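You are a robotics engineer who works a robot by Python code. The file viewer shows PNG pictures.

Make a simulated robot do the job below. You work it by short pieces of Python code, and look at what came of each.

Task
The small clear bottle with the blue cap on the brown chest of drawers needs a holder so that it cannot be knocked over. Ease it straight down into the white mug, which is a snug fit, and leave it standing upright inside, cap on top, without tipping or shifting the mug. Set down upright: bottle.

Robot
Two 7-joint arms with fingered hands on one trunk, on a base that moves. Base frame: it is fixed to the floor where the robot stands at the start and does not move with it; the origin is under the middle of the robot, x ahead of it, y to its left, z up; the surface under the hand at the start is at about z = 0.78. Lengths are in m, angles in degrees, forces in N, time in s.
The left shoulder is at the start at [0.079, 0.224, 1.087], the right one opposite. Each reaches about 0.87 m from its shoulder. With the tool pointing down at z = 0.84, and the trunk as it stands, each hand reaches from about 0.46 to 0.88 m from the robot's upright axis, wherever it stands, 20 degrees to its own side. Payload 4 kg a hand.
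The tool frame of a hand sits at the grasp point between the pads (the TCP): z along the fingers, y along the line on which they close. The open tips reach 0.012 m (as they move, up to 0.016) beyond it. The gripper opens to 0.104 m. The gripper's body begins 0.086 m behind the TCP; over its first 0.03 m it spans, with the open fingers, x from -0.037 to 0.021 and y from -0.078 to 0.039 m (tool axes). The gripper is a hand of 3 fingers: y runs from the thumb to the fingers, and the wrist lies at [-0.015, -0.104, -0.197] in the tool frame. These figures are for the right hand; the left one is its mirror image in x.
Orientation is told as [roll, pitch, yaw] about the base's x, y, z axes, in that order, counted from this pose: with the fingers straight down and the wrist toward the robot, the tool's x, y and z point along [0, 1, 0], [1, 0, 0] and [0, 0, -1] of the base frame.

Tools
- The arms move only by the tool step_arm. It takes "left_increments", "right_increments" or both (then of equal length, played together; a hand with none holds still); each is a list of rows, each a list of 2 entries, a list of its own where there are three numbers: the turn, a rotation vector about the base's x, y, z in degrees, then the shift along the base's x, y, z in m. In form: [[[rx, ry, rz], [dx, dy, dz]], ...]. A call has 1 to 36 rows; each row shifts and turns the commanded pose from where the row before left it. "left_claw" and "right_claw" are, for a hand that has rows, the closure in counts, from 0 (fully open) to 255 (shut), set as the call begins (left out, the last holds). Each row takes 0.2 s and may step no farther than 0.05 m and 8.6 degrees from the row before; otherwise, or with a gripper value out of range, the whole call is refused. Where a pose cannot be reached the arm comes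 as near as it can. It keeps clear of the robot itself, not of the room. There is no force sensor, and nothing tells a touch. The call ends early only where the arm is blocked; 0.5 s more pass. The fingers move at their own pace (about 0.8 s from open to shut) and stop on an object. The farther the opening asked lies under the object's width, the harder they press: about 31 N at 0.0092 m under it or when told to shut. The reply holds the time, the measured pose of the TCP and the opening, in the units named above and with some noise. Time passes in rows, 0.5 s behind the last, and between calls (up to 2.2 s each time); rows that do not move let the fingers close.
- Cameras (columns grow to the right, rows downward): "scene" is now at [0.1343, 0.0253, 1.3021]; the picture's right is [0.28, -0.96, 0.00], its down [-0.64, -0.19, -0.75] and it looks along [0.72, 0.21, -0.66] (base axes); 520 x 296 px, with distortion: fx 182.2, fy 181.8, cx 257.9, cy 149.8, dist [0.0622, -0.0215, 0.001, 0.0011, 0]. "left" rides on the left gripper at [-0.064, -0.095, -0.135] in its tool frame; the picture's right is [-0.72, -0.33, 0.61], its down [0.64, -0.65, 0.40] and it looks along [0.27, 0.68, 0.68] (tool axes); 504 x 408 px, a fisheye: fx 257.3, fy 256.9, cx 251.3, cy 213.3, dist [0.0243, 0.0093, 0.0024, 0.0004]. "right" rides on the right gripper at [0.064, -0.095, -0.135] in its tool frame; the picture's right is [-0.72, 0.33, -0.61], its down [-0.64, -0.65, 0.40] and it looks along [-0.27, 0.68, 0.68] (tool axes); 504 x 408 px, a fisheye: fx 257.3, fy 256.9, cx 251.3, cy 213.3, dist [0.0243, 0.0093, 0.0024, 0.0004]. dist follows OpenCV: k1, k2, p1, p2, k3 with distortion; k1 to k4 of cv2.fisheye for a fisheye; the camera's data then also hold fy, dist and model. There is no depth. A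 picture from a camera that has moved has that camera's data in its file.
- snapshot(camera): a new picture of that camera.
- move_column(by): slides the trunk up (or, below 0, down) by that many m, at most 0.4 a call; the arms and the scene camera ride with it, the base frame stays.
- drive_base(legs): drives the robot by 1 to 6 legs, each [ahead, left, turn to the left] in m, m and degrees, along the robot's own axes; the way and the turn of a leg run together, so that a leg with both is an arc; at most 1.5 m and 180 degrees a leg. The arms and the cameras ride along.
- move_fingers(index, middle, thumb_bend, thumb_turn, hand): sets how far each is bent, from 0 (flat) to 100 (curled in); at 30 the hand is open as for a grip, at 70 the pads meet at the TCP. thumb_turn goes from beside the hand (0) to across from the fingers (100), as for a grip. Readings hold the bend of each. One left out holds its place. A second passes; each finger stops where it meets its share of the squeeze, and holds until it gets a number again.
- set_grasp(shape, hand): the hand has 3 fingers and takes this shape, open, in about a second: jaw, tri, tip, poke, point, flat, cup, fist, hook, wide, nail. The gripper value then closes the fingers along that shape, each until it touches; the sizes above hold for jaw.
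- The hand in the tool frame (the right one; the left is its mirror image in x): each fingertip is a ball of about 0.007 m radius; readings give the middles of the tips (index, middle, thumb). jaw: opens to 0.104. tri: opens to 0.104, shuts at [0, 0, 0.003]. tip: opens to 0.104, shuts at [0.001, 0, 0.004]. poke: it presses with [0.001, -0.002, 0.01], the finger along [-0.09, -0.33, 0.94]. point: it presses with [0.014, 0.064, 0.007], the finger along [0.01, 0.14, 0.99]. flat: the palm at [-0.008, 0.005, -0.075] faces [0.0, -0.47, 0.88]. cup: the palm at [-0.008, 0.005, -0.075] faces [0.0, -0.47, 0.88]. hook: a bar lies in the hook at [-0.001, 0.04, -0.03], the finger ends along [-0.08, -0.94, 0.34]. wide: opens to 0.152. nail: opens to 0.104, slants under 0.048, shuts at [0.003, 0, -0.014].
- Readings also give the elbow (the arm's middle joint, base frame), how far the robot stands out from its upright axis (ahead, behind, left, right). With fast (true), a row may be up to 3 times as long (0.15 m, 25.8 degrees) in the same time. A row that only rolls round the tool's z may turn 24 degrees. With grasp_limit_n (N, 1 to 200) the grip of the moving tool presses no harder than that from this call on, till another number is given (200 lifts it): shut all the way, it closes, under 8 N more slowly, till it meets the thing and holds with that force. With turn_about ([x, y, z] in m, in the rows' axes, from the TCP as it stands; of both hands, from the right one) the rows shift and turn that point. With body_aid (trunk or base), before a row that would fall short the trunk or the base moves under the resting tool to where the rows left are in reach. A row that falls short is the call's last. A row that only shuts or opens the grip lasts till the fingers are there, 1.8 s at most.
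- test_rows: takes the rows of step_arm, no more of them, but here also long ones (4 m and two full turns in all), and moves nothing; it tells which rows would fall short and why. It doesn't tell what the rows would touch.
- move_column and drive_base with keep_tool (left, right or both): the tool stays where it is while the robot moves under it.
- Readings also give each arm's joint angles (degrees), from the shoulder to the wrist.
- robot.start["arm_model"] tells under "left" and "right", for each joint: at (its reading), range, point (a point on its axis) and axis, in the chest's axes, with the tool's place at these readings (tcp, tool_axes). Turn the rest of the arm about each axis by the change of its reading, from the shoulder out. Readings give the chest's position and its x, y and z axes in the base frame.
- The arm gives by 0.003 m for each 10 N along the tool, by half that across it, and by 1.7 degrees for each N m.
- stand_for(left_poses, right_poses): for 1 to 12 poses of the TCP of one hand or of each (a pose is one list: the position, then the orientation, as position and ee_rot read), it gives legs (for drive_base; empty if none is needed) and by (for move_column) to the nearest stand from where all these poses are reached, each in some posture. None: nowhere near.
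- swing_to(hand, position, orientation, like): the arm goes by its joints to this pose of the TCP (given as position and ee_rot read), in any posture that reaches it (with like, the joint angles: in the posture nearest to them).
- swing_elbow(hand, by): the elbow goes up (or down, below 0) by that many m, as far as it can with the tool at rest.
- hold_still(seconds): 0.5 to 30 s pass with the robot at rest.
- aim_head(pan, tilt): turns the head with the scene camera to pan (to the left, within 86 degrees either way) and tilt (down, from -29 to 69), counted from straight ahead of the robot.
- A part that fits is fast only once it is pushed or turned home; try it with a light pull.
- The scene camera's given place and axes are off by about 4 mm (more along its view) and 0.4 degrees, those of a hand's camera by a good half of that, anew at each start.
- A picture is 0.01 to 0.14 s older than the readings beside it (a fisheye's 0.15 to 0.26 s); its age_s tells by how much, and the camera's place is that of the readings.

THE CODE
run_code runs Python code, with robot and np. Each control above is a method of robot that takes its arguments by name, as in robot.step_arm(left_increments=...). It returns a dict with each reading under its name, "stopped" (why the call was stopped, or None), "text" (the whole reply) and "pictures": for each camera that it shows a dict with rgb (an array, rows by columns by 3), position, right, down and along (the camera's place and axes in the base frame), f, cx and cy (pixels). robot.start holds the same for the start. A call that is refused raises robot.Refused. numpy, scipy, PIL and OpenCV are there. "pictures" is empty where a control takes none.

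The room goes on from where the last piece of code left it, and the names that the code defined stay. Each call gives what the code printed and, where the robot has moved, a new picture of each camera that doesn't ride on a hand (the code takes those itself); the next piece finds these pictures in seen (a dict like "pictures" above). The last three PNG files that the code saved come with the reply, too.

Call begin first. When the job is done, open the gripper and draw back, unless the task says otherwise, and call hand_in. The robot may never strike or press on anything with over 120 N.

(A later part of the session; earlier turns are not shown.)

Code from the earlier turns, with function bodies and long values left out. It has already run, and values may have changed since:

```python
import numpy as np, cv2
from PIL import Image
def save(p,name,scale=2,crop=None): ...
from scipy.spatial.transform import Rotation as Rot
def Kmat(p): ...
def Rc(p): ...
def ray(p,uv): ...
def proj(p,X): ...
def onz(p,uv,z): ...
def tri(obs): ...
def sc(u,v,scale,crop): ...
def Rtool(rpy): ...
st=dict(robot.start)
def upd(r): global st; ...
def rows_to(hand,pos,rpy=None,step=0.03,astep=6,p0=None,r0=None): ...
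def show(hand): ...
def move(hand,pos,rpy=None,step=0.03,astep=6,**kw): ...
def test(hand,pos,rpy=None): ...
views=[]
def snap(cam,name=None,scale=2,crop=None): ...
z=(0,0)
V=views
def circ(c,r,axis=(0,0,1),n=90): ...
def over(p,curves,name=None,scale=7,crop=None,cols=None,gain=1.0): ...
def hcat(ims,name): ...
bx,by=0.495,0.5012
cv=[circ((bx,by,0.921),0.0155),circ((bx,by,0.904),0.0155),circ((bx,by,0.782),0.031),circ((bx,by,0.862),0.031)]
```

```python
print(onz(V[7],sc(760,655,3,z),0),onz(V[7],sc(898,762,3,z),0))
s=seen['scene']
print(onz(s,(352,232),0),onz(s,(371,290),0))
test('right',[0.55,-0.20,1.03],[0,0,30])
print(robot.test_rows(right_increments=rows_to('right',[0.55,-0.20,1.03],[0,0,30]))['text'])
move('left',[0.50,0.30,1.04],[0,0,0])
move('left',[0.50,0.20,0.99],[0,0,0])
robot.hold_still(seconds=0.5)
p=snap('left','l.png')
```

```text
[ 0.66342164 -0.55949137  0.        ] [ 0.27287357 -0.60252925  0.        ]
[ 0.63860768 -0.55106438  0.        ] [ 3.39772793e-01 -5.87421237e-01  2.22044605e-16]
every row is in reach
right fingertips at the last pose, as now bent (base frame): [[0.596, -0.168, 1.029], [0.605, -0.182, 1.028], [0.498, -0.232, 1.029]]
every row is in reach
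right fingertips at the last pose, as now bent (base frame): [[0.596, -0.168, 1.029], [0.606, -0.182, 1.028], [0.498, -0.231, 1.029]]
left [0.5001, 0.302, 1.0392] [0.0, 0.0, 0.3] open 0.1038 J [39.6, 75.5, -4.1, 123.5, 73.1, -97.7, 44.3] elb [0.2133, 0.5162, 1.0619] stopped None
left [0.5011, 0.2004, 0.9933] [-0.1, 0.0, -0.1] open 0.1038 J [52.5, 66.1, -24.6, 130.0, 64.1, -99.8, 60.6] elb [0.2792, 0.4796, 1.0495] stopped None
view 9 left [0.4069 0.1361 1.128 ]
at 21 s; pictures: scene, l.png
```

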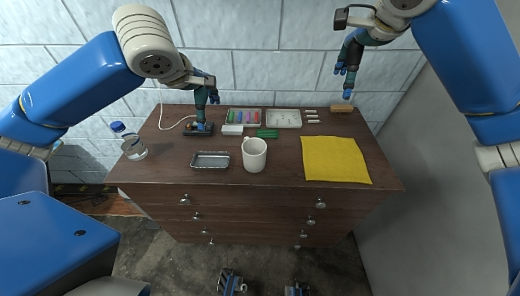

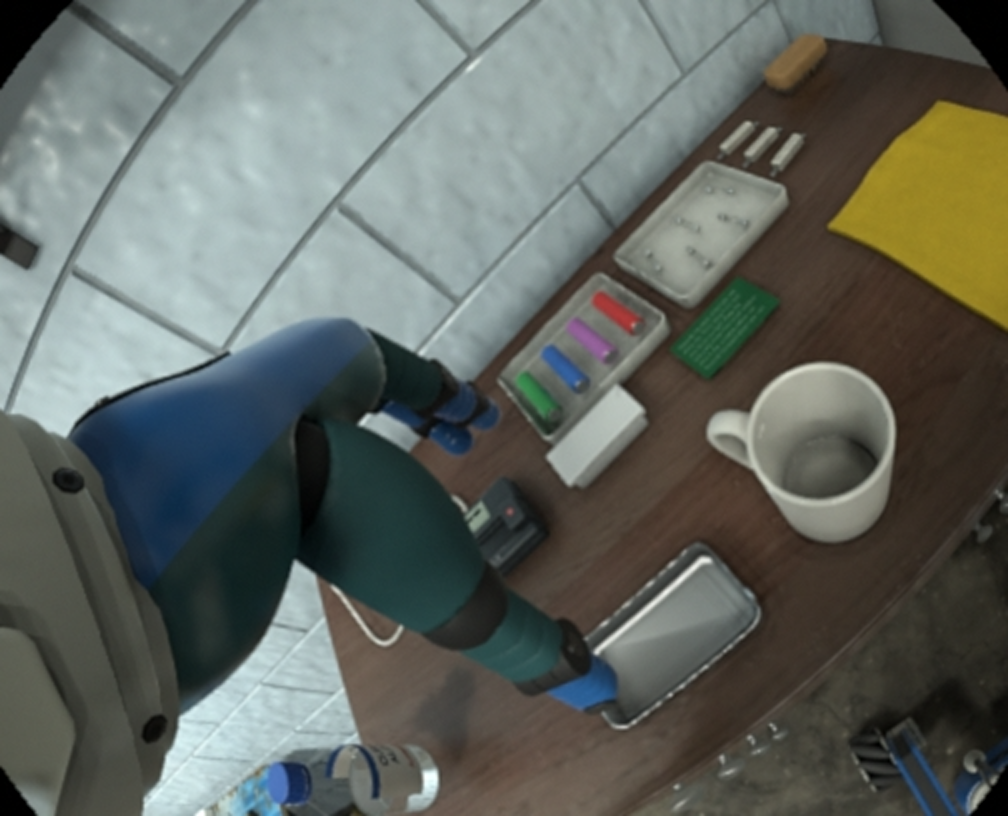

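```python
move('left',[0.515,0.085,1.03],[0,0,0])
robot.hold_still(seconds=0.5)
p=snap('left','l.png')
move('left',[0.515,0.085,0.94],[0,0,0])
robot.hold_still(seconds=0.5)
p=snap('left','l2.png')
move('left',[0.58,0.16,0.96],[0,0,-20])
robot.hold_still(seconds=0.5)
p=snap('left','l3.png')
```

```text
left [0.5152, 0.0804, 1.0269] [0.2, -0.2, -0.1] open 0.1038 J [80.2, 54.7, -48.4, 121.9, 66.5, -101.3, 76.4] elb [0.3571, 0.3947, 1.1247] stopped None
view 10 left [0.4199 0.0176 1.1629]
left [0.5146, 0.0869, 0.9398] [0.2, 0.3, 0.0] open 0.1038 J [70.7, 55.1, -54.9, 126.2, 55.8, -94.8, 79.3] elb [0.3468, 0.4137, 1.0806] stopped None
view 11 left [0.4206 0.0225 1.0776]
left [0.581, 0.1625, 0.9601] [-0.1, -0.2, -20.1] open 0.1038 J [64.7, 67.6, -47.8, 113.7, 69.6, -72.4, 40.2] elb [0.2958, 0.4645, 1.0928] stopped None
view 12 left [0.4687 0.1347 1.0953]
at 26 s; pictures: scene, l.png, l2.png, l3.png
```

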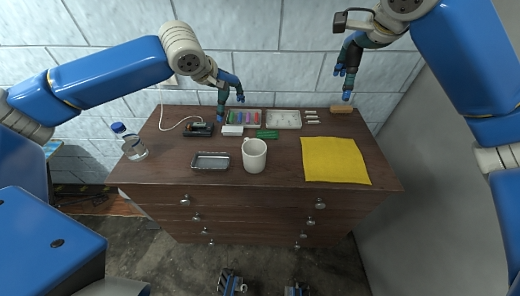

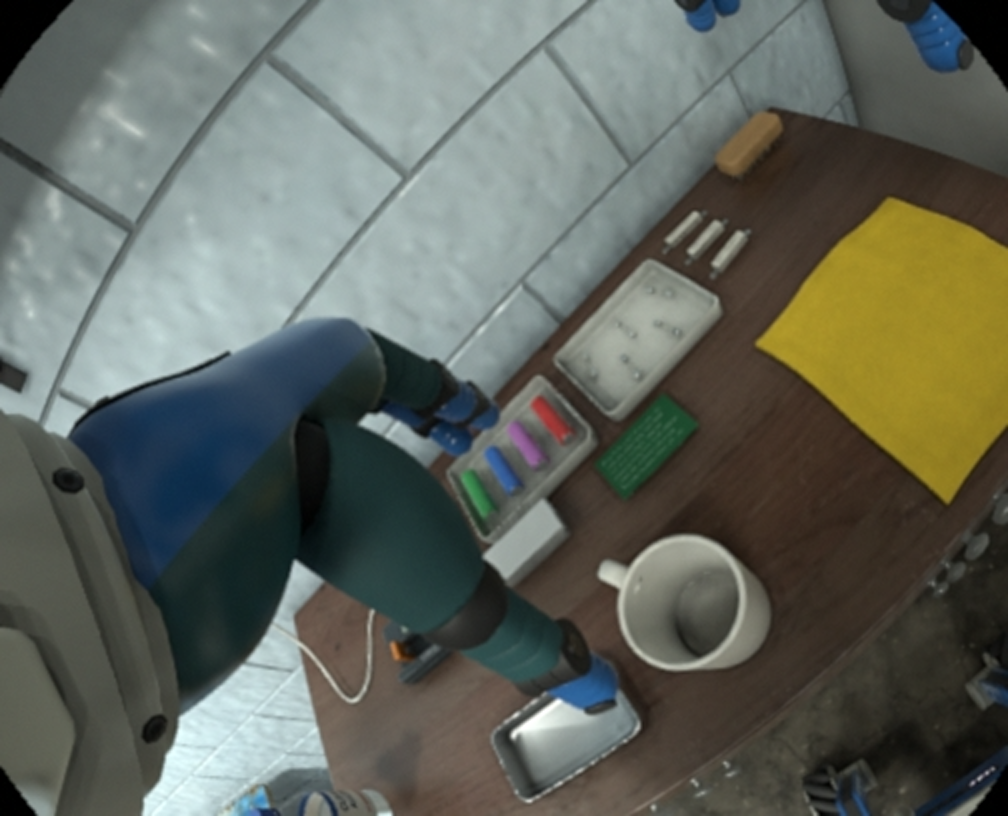

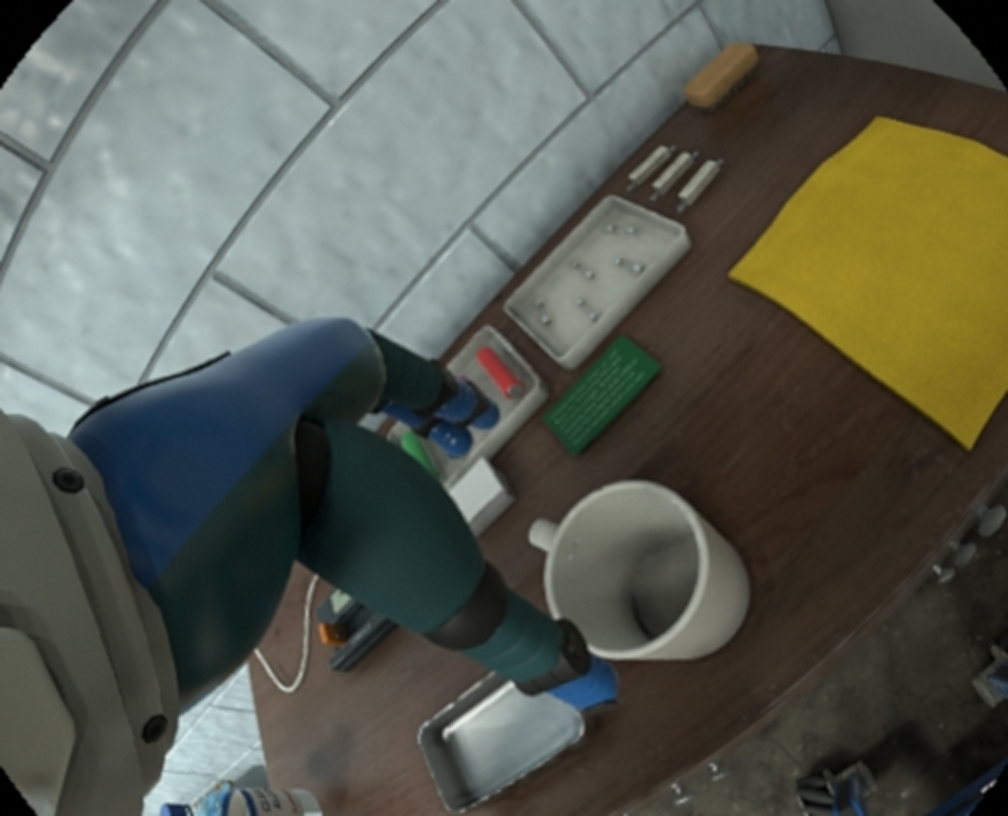

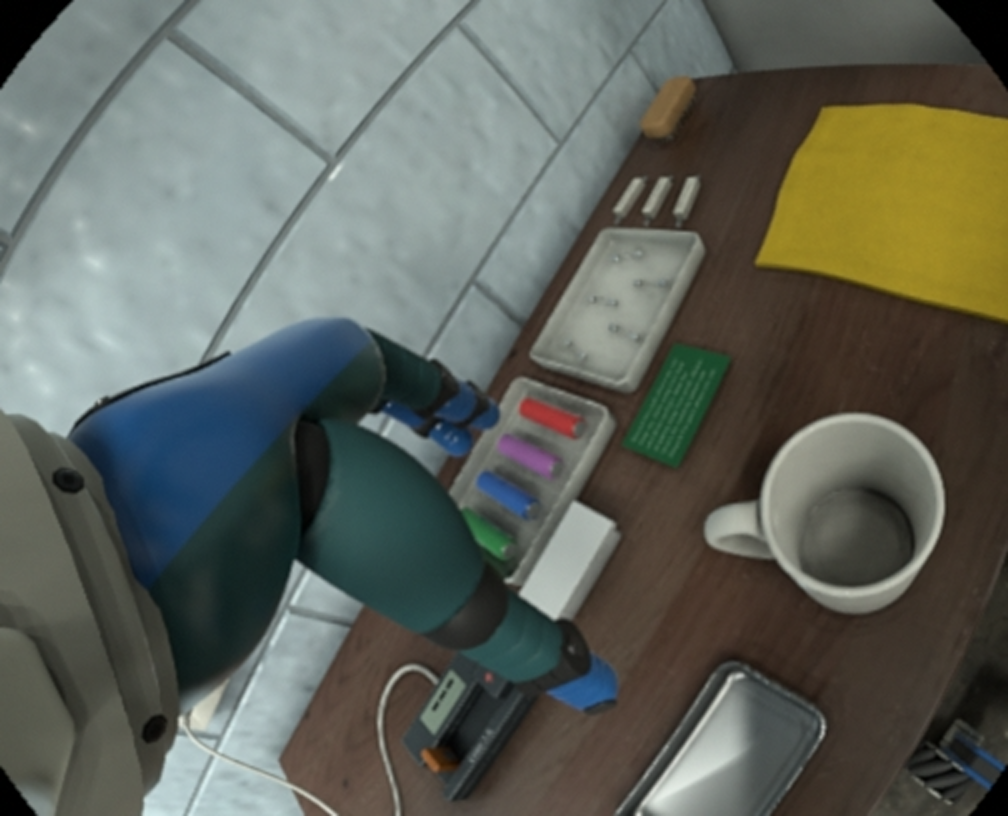

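```python
from scipy.optimize import least_squares
from scipy.spatial import ConvexHull
from scipy.ndimage import map_coordinates, gaussian_filter
def hull_of(p,circles):
    uv=np.vstack([proj(p,c) for c in circles]); h=ConvexHull(uv); return uv[h.vertices],h.equations
def resample(poly,ds=2.):
    P=np.vstack([poly,poly[:1]]);s=np.r_[0,np.cumsum(np.linalg.norm(np.diff(P,axis=0),axis=1))]
    t=np.arange(0,s[-1],ds);Q=np.c_[np.interp(t,s,P[:,0]),np.interp(t,s,P[:,1])]
    T=np.roll(Q,-1,0)-np.roll(Q,1,0);T/=np.linalg.norm(T,axis=1)[:,None]
    N=np.c_[T[:,1],-T[:,0]]
    if np.mean(np.sum(N*(Q-Q.mean(0)),1))<0:N=-N
    return Q,N
def edges(img,Q,N,w=5,sign=-1,thr=12):
    t=np.arange(-w,w+.01,.1);out=[]
    H,W=img.shape
    for q,n in zip(Q,N):
        pts=q+t[:,None]*n
        if pts.min()<1 or pts[:,0].max()>W-2 or pts[:,1].max()>H-2: continue
        v=map_coordinates(img,[pts[:,1],pts[:,0]],order=3,prefilter=False)
        g=np.gradient(v,t)*sign;i=np.argmax(g)
        if g[i]>thr and 2<i<len(t)-3: out.append(pts[i])
    return np.array(out)
def gray(p): return p['rgb'].astype(float).mean(2)
def mugc(x): return [circ((x[0],x[1],x[2]),x[3],n=180),circ((x[0],x[1],x[4]),x[5],n=180)]
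def sd(p,circles,E):
    _,eq=hull_of(p,circles); return (E@eq[:,:2].T+eq[:,2]).max(1)
x=np.array([0.515,0.08,0.872,0.041,0.782,0.039])
ids=[9,10,11,12,1]
for w in (9,5,3):
    Es={}
    for i in ids:
        poly,_=hull_of(V[i],mugc(x));Q,N=resample(poly);Es[i]=edges(gray(V[i]),Q,N,w)
    f=lambda x:np.concatenate([sd(V[i],mugc(x),Es[i]) for i in ids])
    r=least_squares(f,x,loss='cauchy',f_scale=0.5,x_scale=0.001);x=r.x
    print(np.round(x,4),[np.round(np.median(abs(sd(V[i],mugc(x),Es[i]))),2) for i in ids])
mug=x.copy();mugE=Es
cv=mugc(x)+[circ((x[0],x[1],x[2]),x[3]-0.005)]
hcat([over(V[i],cv,scale=5)[0] for i in (9,11,12)],'a.png')
hcat([over(V[i],cv,scale=8)[0] for i in (10,0,4,7,2)],'b.png')
```

```text
[0.511  0.0829 0.8751 0.0399 0.7835 0.0374] [np.float64(0.4), np.float64(0.44), np.float64(0.2), np.float64(0.45), np.float64(0.77)]
[0.5109 0.0829 0.8752 0.0399 0.7834 0.0374] [np.float64(0.42), np.float64(0.42), np.float64(0.2), np.float64(0.47), np.float64(0.75)]
[0.5109 0.0829 0.8751 0.0399 0.7834 0.0374] [np.float64(0.39), np.float64(0.41), np.float64(0.19), np.float64(0.41), np.float64(0.7)]
at 26 s; pictures: a.png
```

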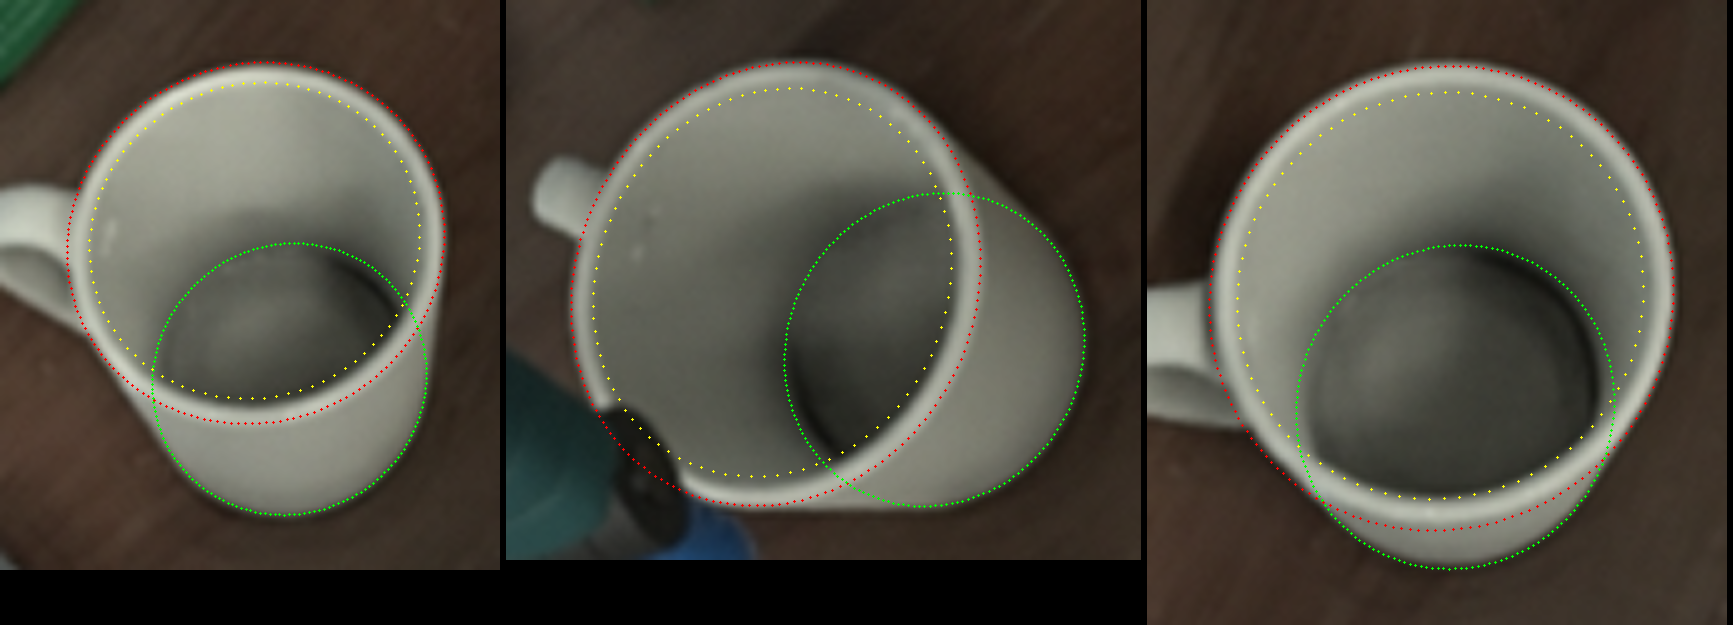

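View /workdir/runs/start0/b.png

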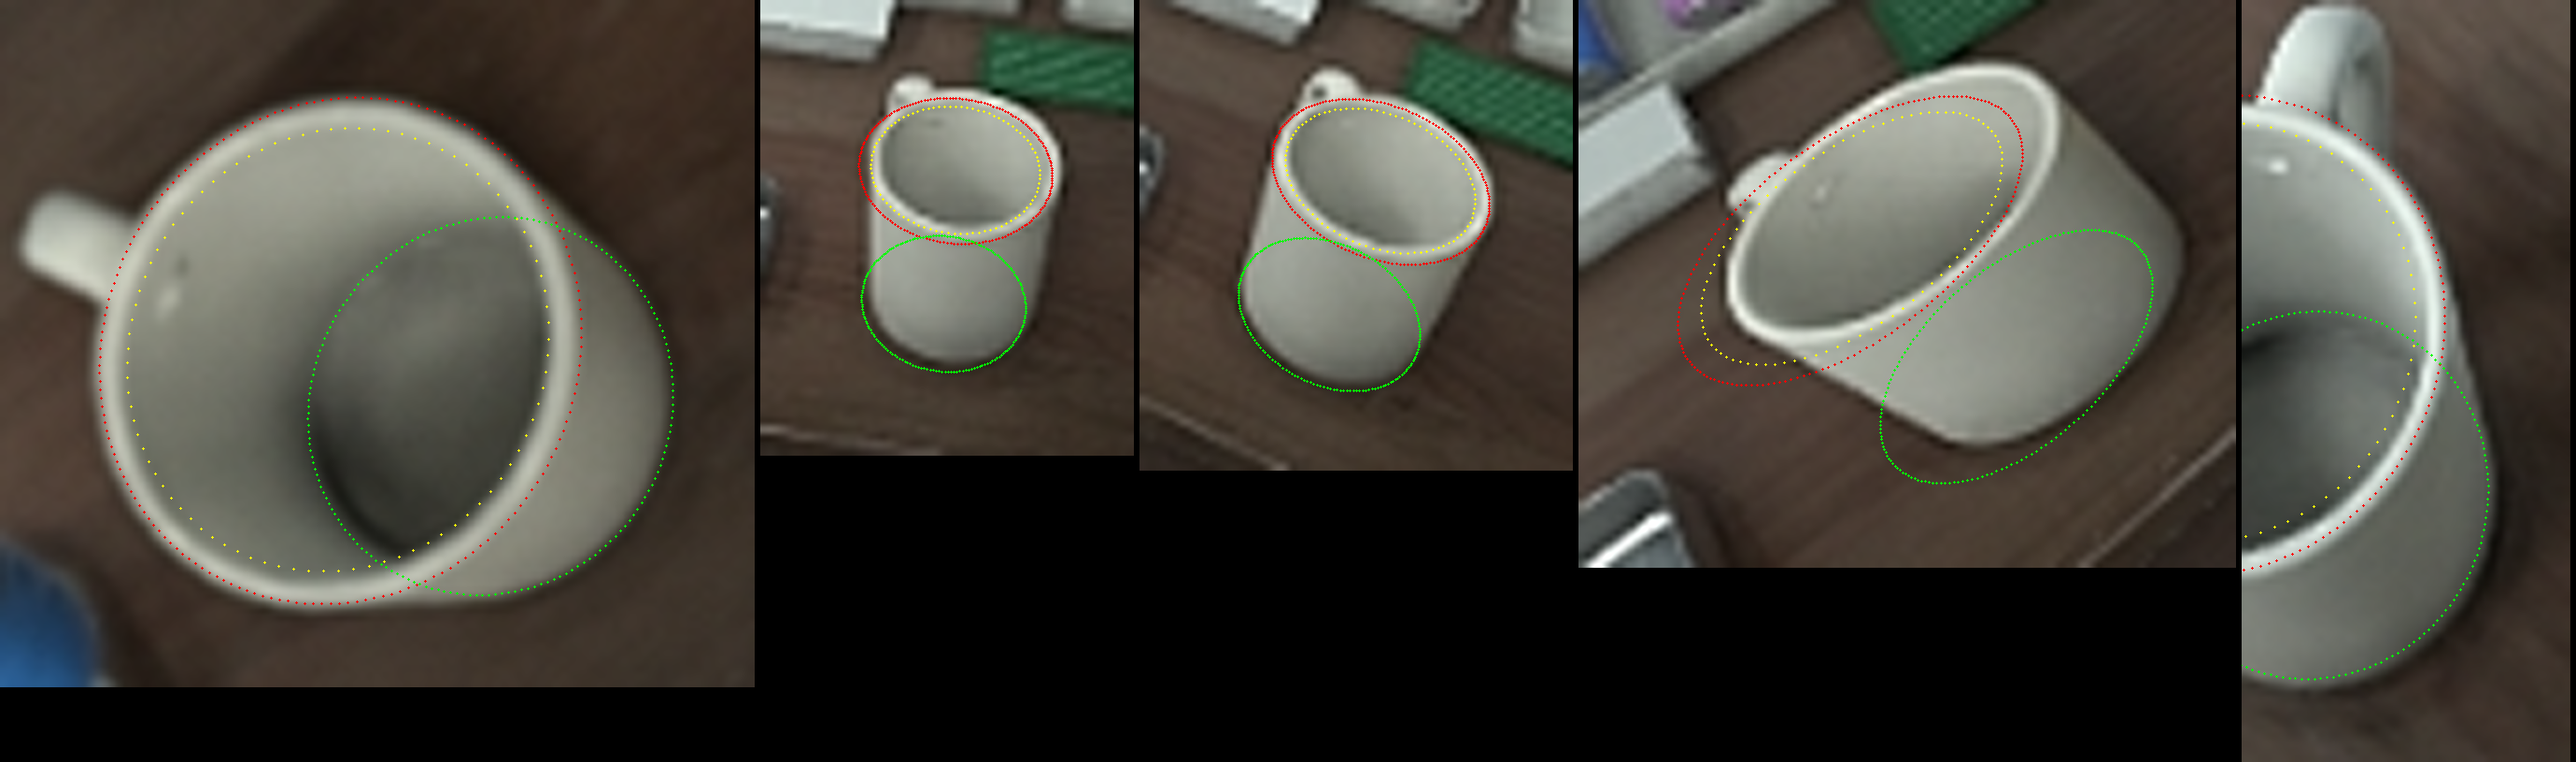

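```python
move('left',[0.54,0.20,1.03],[0,0,0])
move('left',[0.495,0.501,1.03],[0,0,0])
tgt=np.array([0.62,-0.12,0.92]);trpy=[0,0,65]
test('right',tgt,trpy)
p0=np.array(st['right_position'])
for k in range(1,6):
    move('right',p0+(tgt-p0)*k/5,[0,0,65*k/5])
    print('   stands',st['stands out'])
    if st['right_elbow'][1]<-0.44 or st['stopped']: break
robot.hold_still(seconds=0.5)
p=snap('right','r.png')
```

```text
left [0.5416, 0.1988, 1.0311] [0.0, 0.0, 0.3] open 0.1038 J [70.9, 74.1, -43.2, 120.8, 72.2, -88.7, 60.8] elb [0.2775, 0.481, 1.1381] stopped None
left [0.4949, 0.5018, 1.0337] [0.0, 0.1, 0.2] open 0.1038 J [45.9, 119.6, -45.4, 103.4, 112.5, -51.0, 5.4] elb [0.0667, 0.515, 1.2321] stopped None
every row is in reach
right fingertips at the last pose, as now bent (base frame): [[0.637, -0.066, 0.918], [0.653, -0.072, 0.917], [0.593, -0.174, 0.919]]
right [0.5807, -0.1261, 1.0404] [-0.1, -0.2, 13.1] open 0.1035 J [66.7, 50.9, -30.9, 109.4, 62.0, -97.9, 44.1] elb [0.3481, -0.4057, 1.0649] stopped None
   stands [0.659, 0.305, 0.593, 0.481]
right [0.594, -0.1249, 1.0081] [0.1, 0.1, 26.2] open 0.1035 J [62.1, 50.8, -30.2, 106.3, 65.6, -89.5, 29.0] elb [0.3433, -0.4096, 1.0457] stopped None
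   stands [0.67, 0.305, 0.593, 0.489]
right [0.6003, -0.1205, 0.9791] [0.0, 0.0, 38.8] open 0.1035 J [58.5, 49.8, -30.0, 102.7, 70.2, -83.5, 13.5] elb [0.3357, -0.4137, 1.0245] stopped None
   stands [0.672, 0.305, 0.593, 0.49]
right [0.6115, -0.1231, 0.9492] [0.4, 0.1, 52.1] open 0.1035 J [56.4, 47.9, -30.0, 96.0, 76.9, -80.1, -5.0] elb [0.3352, -0.4068, 1.0095] stopped None
   stands [0.674, 0.305, 0.593, 0.486]
right [0.6197, -0.1201, 0.9213] [-0.3, -0.3, 64.8] open 0.1035 J [55.6, 45.1, -30.6, 89.2, 82.2, -79.5, -22.5] elb [0.3403, -0.3917, 0.9989] stopped None
   stands [0.67, 0.305, 0.593, 0.475]
view 13 right [ 0.5205 -0.1795  1.054 ]
at 37 s; pictures: scene, r.png
```

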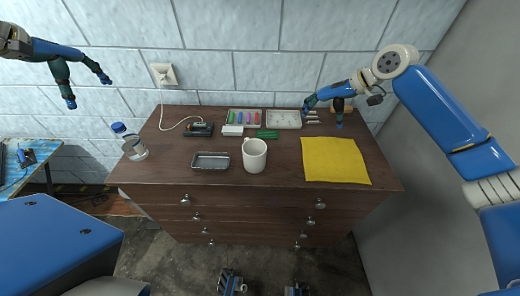

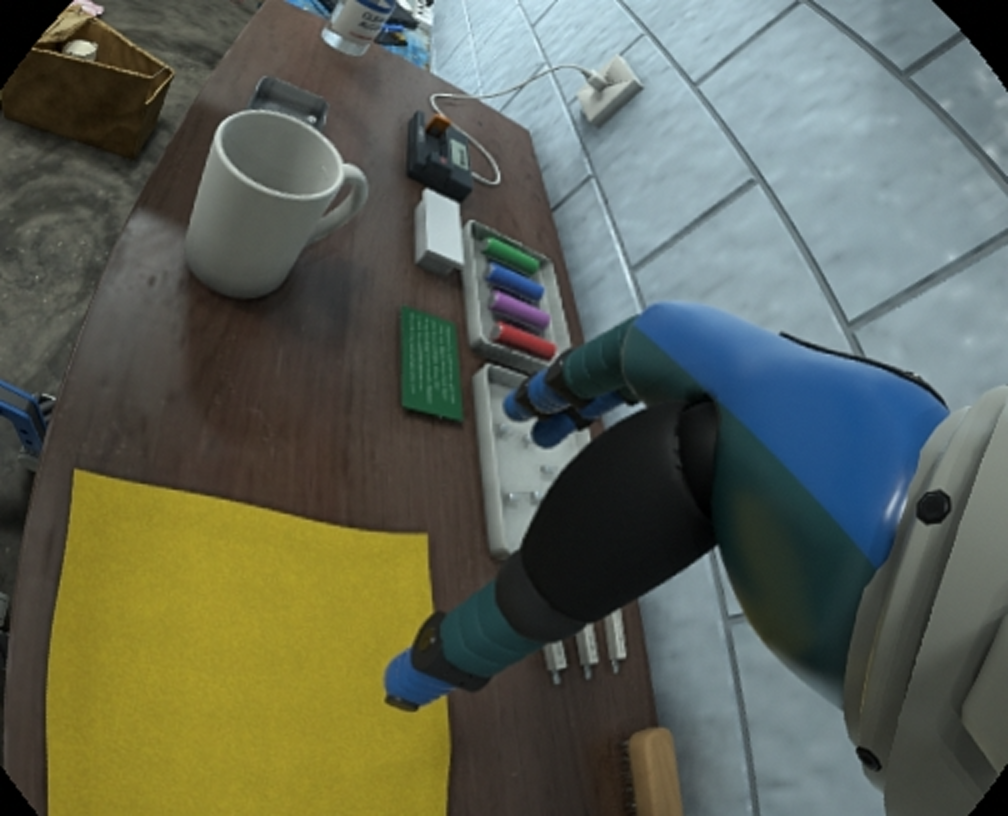

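```python
Rn=Rot.from_euler('x',32,degrees=True)*Rot.from_euler('z',70,degrees=True)
rpy=Rn.as_euler('xyz',degrees=True);print(rpy)
tgt=np.array([0.615,-0.045,0.89])
test('right',tgt,rpy)
p0=np.array(st['right_position'])
for k in range(1,4):
    Rk=Rot.from_euler('x',32*k/3,degrees=True)*Rot.from_euler('z',65+5*k/3,degrees=True)
    move('right',p0+(tgt-p0)*k/3,Rk.as_euler('xyz',degrees=True))
    print('   stands',st['stands out'])
    if st['right_elbow'][1]<-0.44 or st['stopped']: break
robot.hold_still(seconds=0.5)
p=snap('right','r.png')
p=snap('left','l.png')
```

```text
[ 12.06364868 -29.86520697  66.7716755 ]
every row is in reach
right fingertips at the last pose, as now bent (base frame): [[0.63, 0.004, 0.917], [0.646, 0.0, 0.914], [0.595, -0.092, 0.859]]
right [0.618, -0.0958, 0.9091] [4.3, -9.6, 66.5] open 0.1035 J [50.9, 42.1, -27.1, 87.9, 86.9, -74.3, -27.0] elb [0.3282, -0.389, 0.97] stopped None
   stands [0.666, 0.305, 0.593, 0.469]
right [0.6166, -0.0697, 0.9027] [8.1, -19.9, 66.7] open 0.1035 J [46.0, 38.1, -23.4, 86.6, 91.5, -68.9, -32.4] elb [0.3216, -0.3774, 0.9409] stopped None
   stands [0.664, 0.305, 0.593, 0.457]
right [0.6153, -0.0446, 0.8887] [12.1, -29.7, 66.8] open 0.1035 J [41.3, 32.7, -20.3, 84.2, 96.7, -65.0, -40.3] elb [0.3101, -0.3577, 0.9101] stopped None
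   stands [0.66, 0.305, 0.594, 0.437]
view 14 right [ 0.523  -0.1721  0.9674]
view 15 left [0.3995 0.437  1.1682]
at 41 s; pictures: scene, r.png, l.png
```

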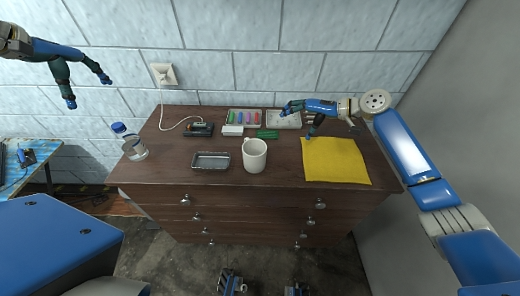

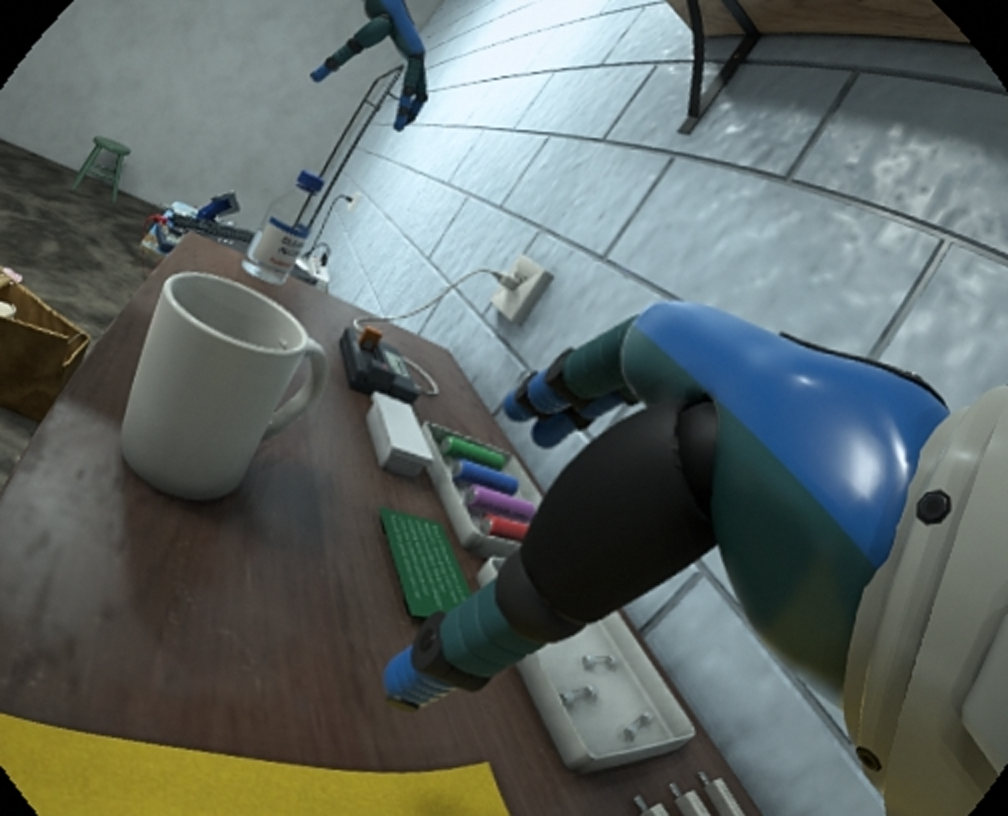

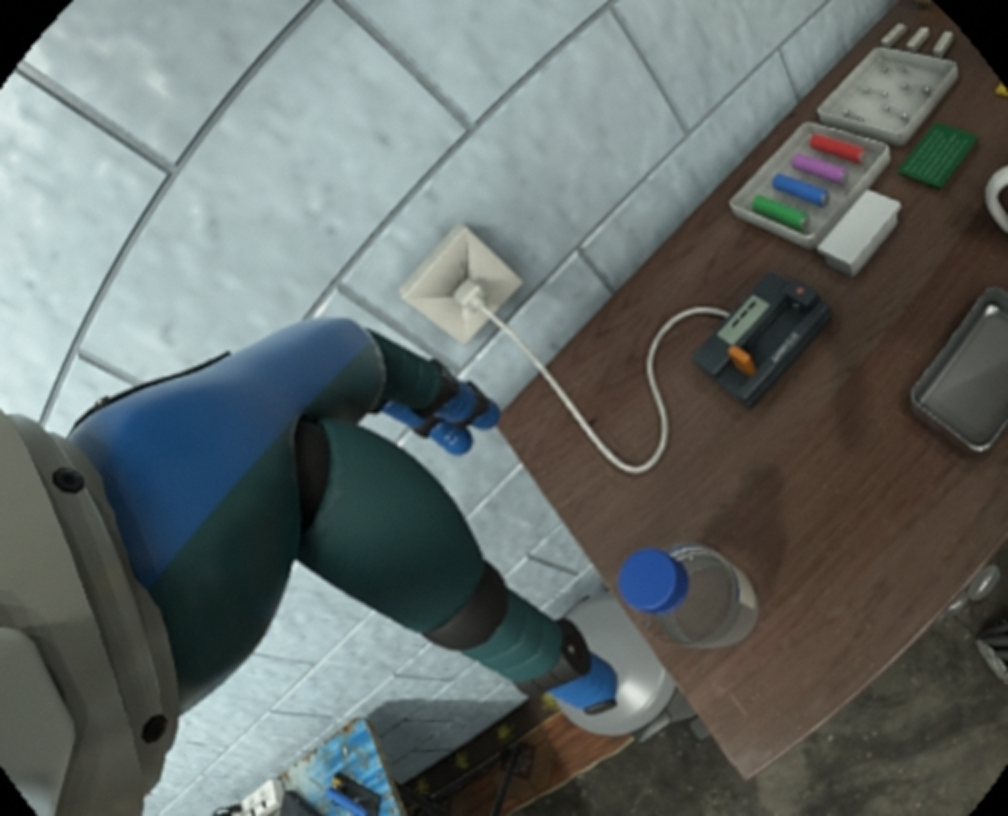

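```python
Z=[[0,0,0],[0,0,0]]
for c in (120,175):
    r=upd(robot.step_arm(left_increments=[Z]*3,left_claw=c))
    print(c,st['left_opening'],st['left_fingertips'],st['left_bend'])
a=snap('right');b=snap('left');
upd(robot.aim_head(pan=45,tilt=35))
s=snap('scene')
def tips(hand='left'):
    return np.array(st[hand+'_position'])+np.array(st[hand+'_fingertips'])@Rtool(st[hand+'_ee_rot']).T
T=tips();print(T)
cv=[circ(t,0.007,n=16) for t in T]
hcat([over(a,cv,scale=7,crop=(150,0,230,110))[0],over(b,cv,scale=4,crop=(170,150,340,340))[0]],'a.png')
save(s,'s.png',3)
```

```text
120 0.0543 [[-0.0067, 0.0356, 0.0039], [0.0108, 0.0342, 0.003], [0.0004, -0.0356, 0.003]] [49.0, 49.0, 50.0, 100.0]
175 0.0311 [[-0.0054, 0.023, 0.0042], [0.011, 0.0242, 0.004], [0.0, -0.0243, 0.0031]] [57.0, 57.0, 58.0, 100.0]
view 16 right [ 0.523  -0.1721  0.9675]
view 17 left [0.3995 0.437  1.1682]
view 18 scene [0.116  0.0645 1.3126]
[[0.51671134 0.49708029 1.02995986]
 [0.51785444 0.51348438 1.03015777]
 [0.46939477 0.50231516 1.03114242]]
at 45 s; pictures: scene, a.png, s.png
```

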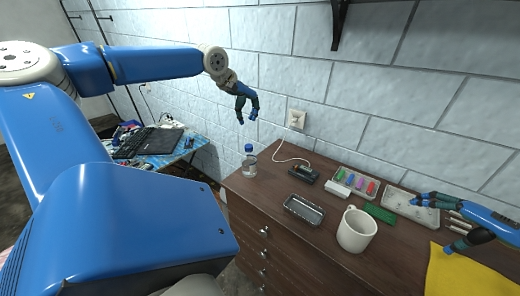

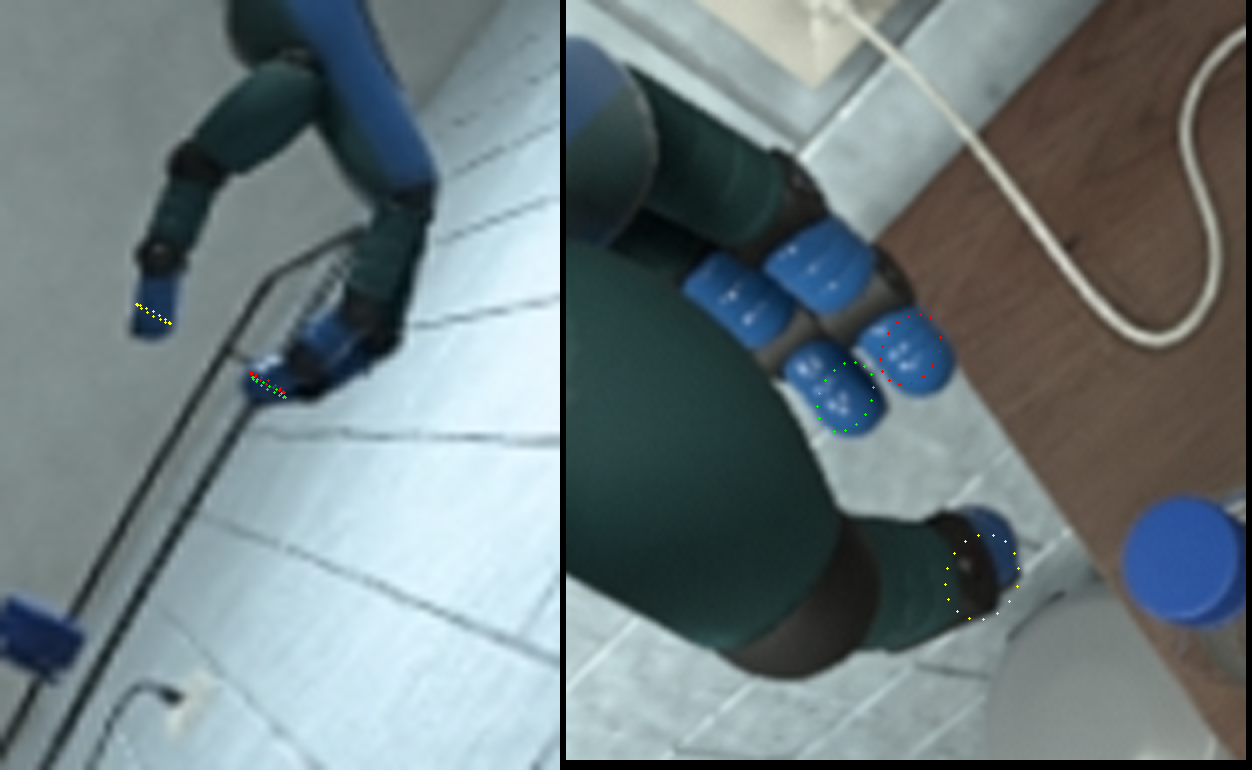

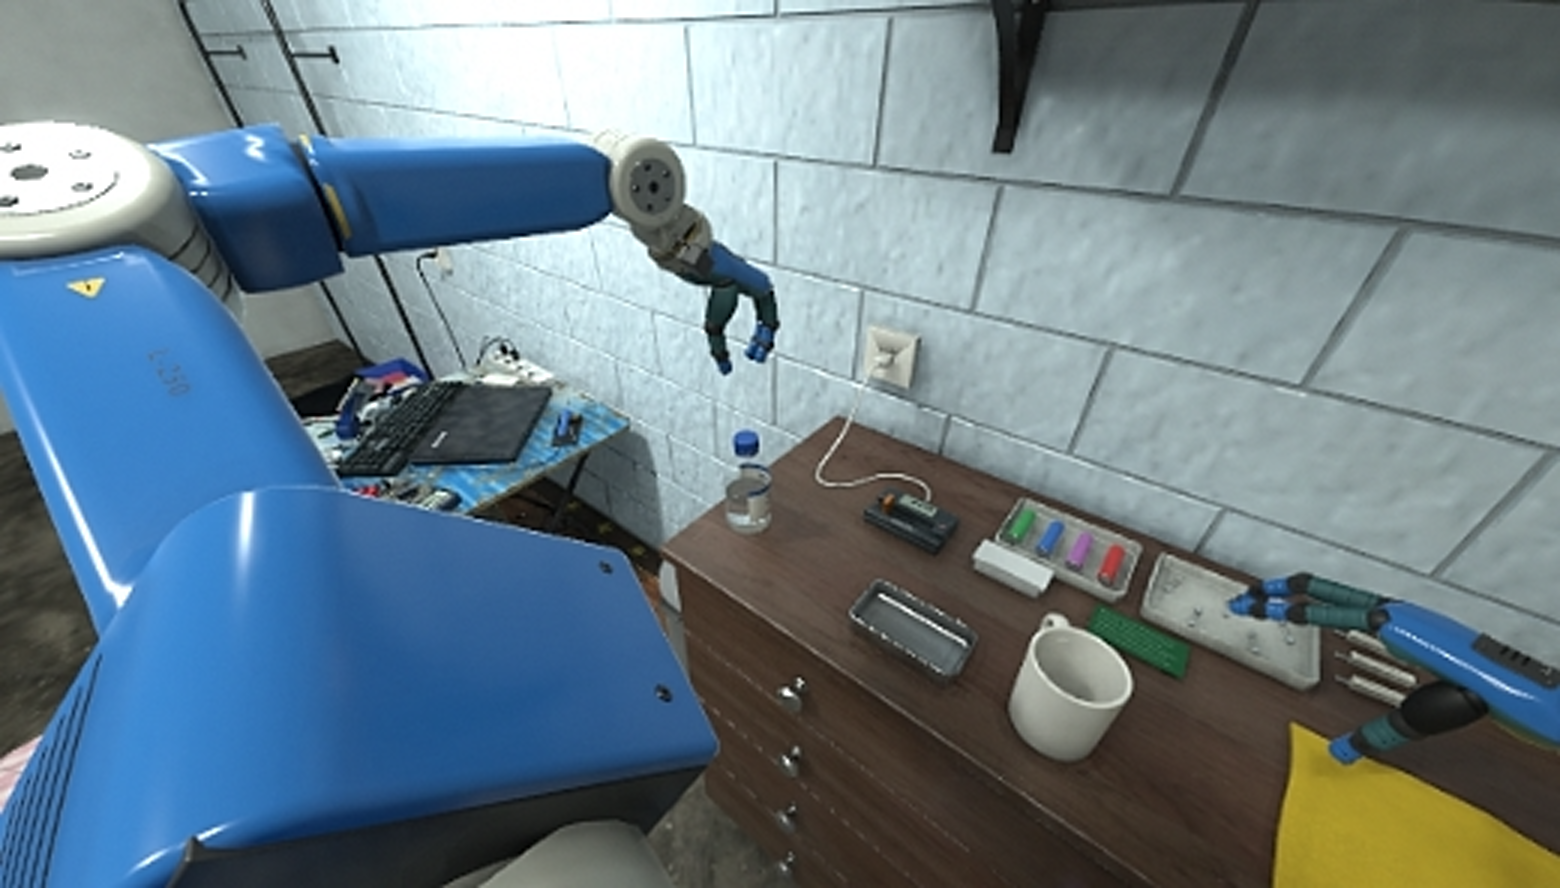

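```python
r=upd(robot.step_arm(left_increments=[Z]*3,left_claw=90))
move('left',[0.4945,0.500,0.955],[0,0,0],step=0.015)
upd(robot.hold_still(seconds=0.5));show('left')
b=snap('left');ib=len(views)-1
def blue(p):
    im=p['rgb'].astype(float); return im[...,2]-im[...,0]
def capc(x): return [circ((x[0],x[1],x[2]),x[3],n=120),circ((x[0],x[1],x[4]),x[3],n=120)]
xc=np.array([0.495,0.501,0.921,0.0165,0.903]);ids=[3,5,6,15,17,ib]
for w in (5,3):
    Es={}
    for i in ids:
        poly,_=hull_of(V[i],capc(xc));Q,N=resample(poly);Es[i]=edges(blue(V[i]),Q,N,w)
    f=lambda x:np.concatenate([sd(V[i],capc(x),Es[i]) for i in ids])
    xc=least_squares(f,xc,loss='cauchy',f_scale=0.5,x_scale=0.001).x
    print(np.round(xc,4),[round(float(np.median(abs(sd(V[i],capc(xc),Es[i])))),2) for i in ids])
T=tips();cv=capc(xc)+[circ(t,0.007,n=16) for t in T]
over(b,cv,'a.png',scale=5,crop=(190,170,400,380));
```

```text
left [0.4929, 0.4977, 0.9503] [-0.2, 0.0, -0.3] open 0.066 J [42.8, 117.7, -53.9, 108.3, 106.5, -38.4, 8.3] elb [0.075, 0.5156, 1.217] stopped None
left [0.493, 0.4977, 0.9504] [-0.2, 0.0, -0.3] open 0.066 J [42.8, 117.7, -53.9, 108.3, 106.6, -38.4, 8.3] elb [0.075, 0.5156, 1.217] stopped None
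view 19 left [0.3995 0.4353 1.0858]
[0.4955 0.5015 0.9228 0.0159 0.9022] [0.38, 0.21, 0.18, 0.37, 0.36, 0.7]
[0.4955 0.5014 0.9228 0.0159 0.9022] [0.41, 0.22, 0.2, 0.36, 0.39, 0.69]
at 49 s; pictures: scene, a.png
```

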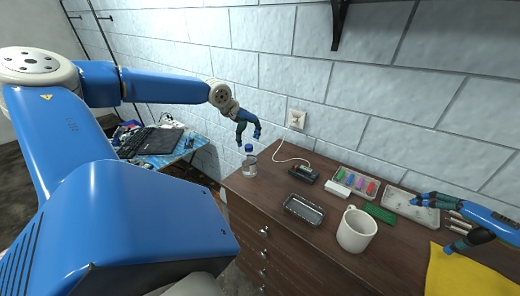

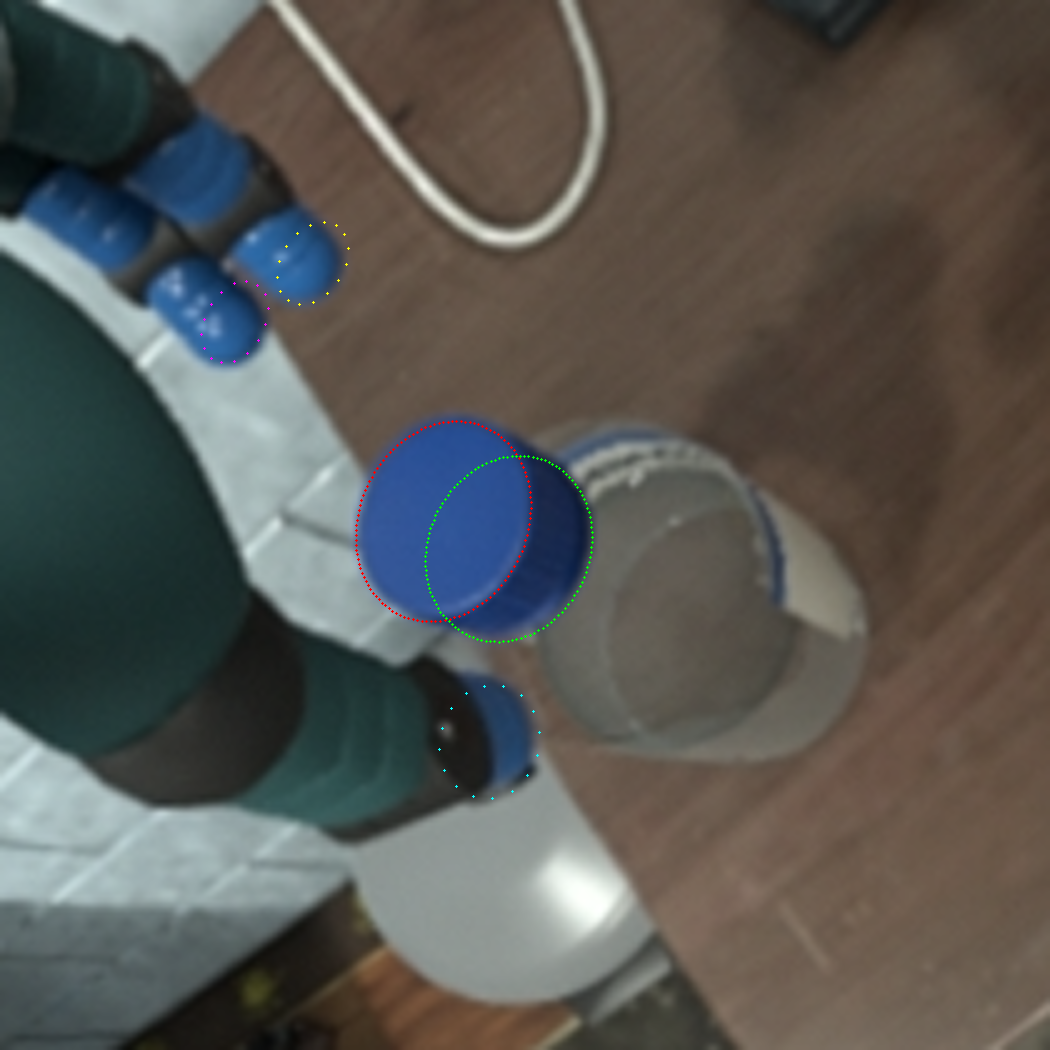

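```python
move('left',[0.4950,0.4998,0.930],[0,0,0],step=0.008)
move('left',[0.4950,0.4998,0.9165],[0,0,0],step=0.005)
upd(robot.hold_still(seconds=0.5));show('left')
b=snap('left');a=snap('right');s=snap('scene')
T=tips();print(T);cv=capc(xc)+[circ(t,0.007,n=16) for t in T]
hcat([over(b,cv,scale=5,crop=(200,170,370,350))[0],over(a,[],scale=9,crop=(115,55,195,150))[0]],'a.png')
save(s,'s.png',9,(215,115,285,185))
```

```text
left [0.4938, 0.5011, 0.9293] [0.2, -0.2, 0.1] open 0.066 J [41.1, 116.7, -55.1, 108.7, 103.5, -35.3, 10.4] elb [0.0793, 0.519, 1.2167] stopped None
left [0.4964, 0.4996, 0.9171] [-0.1, 0.1, -0.2] open 0.066 J [40.4, 115.5, -55.5, 108.5, 102.3, -34.5, 10.9] elb [0.0827, 0.5215, 1.2117] stopped None
left [0.4964, 0.4995, 0.9173] [-0.1, 0.1, -0.2] open 0.066 J [40.3, 115.5, -55.5, 108.5, 102.3, -34.4, 10.9] elb [0.0827, 0.5215, 1.2117] stopped None
view 20 left [0.4014 0.4357 1.0527]
view 21 right [ 0.523  -0.1721  0.9674]
view 22 scene [0.116  0.0646 1.3126]
[[0.53617263 0.49395294 0.91253998]
 [0.53723087 0.51035037 0.9131096 ]
 [0.45489803 0.50043981 0.91447104]]
at 52 s; pictures: scene, a.png, s.png
```

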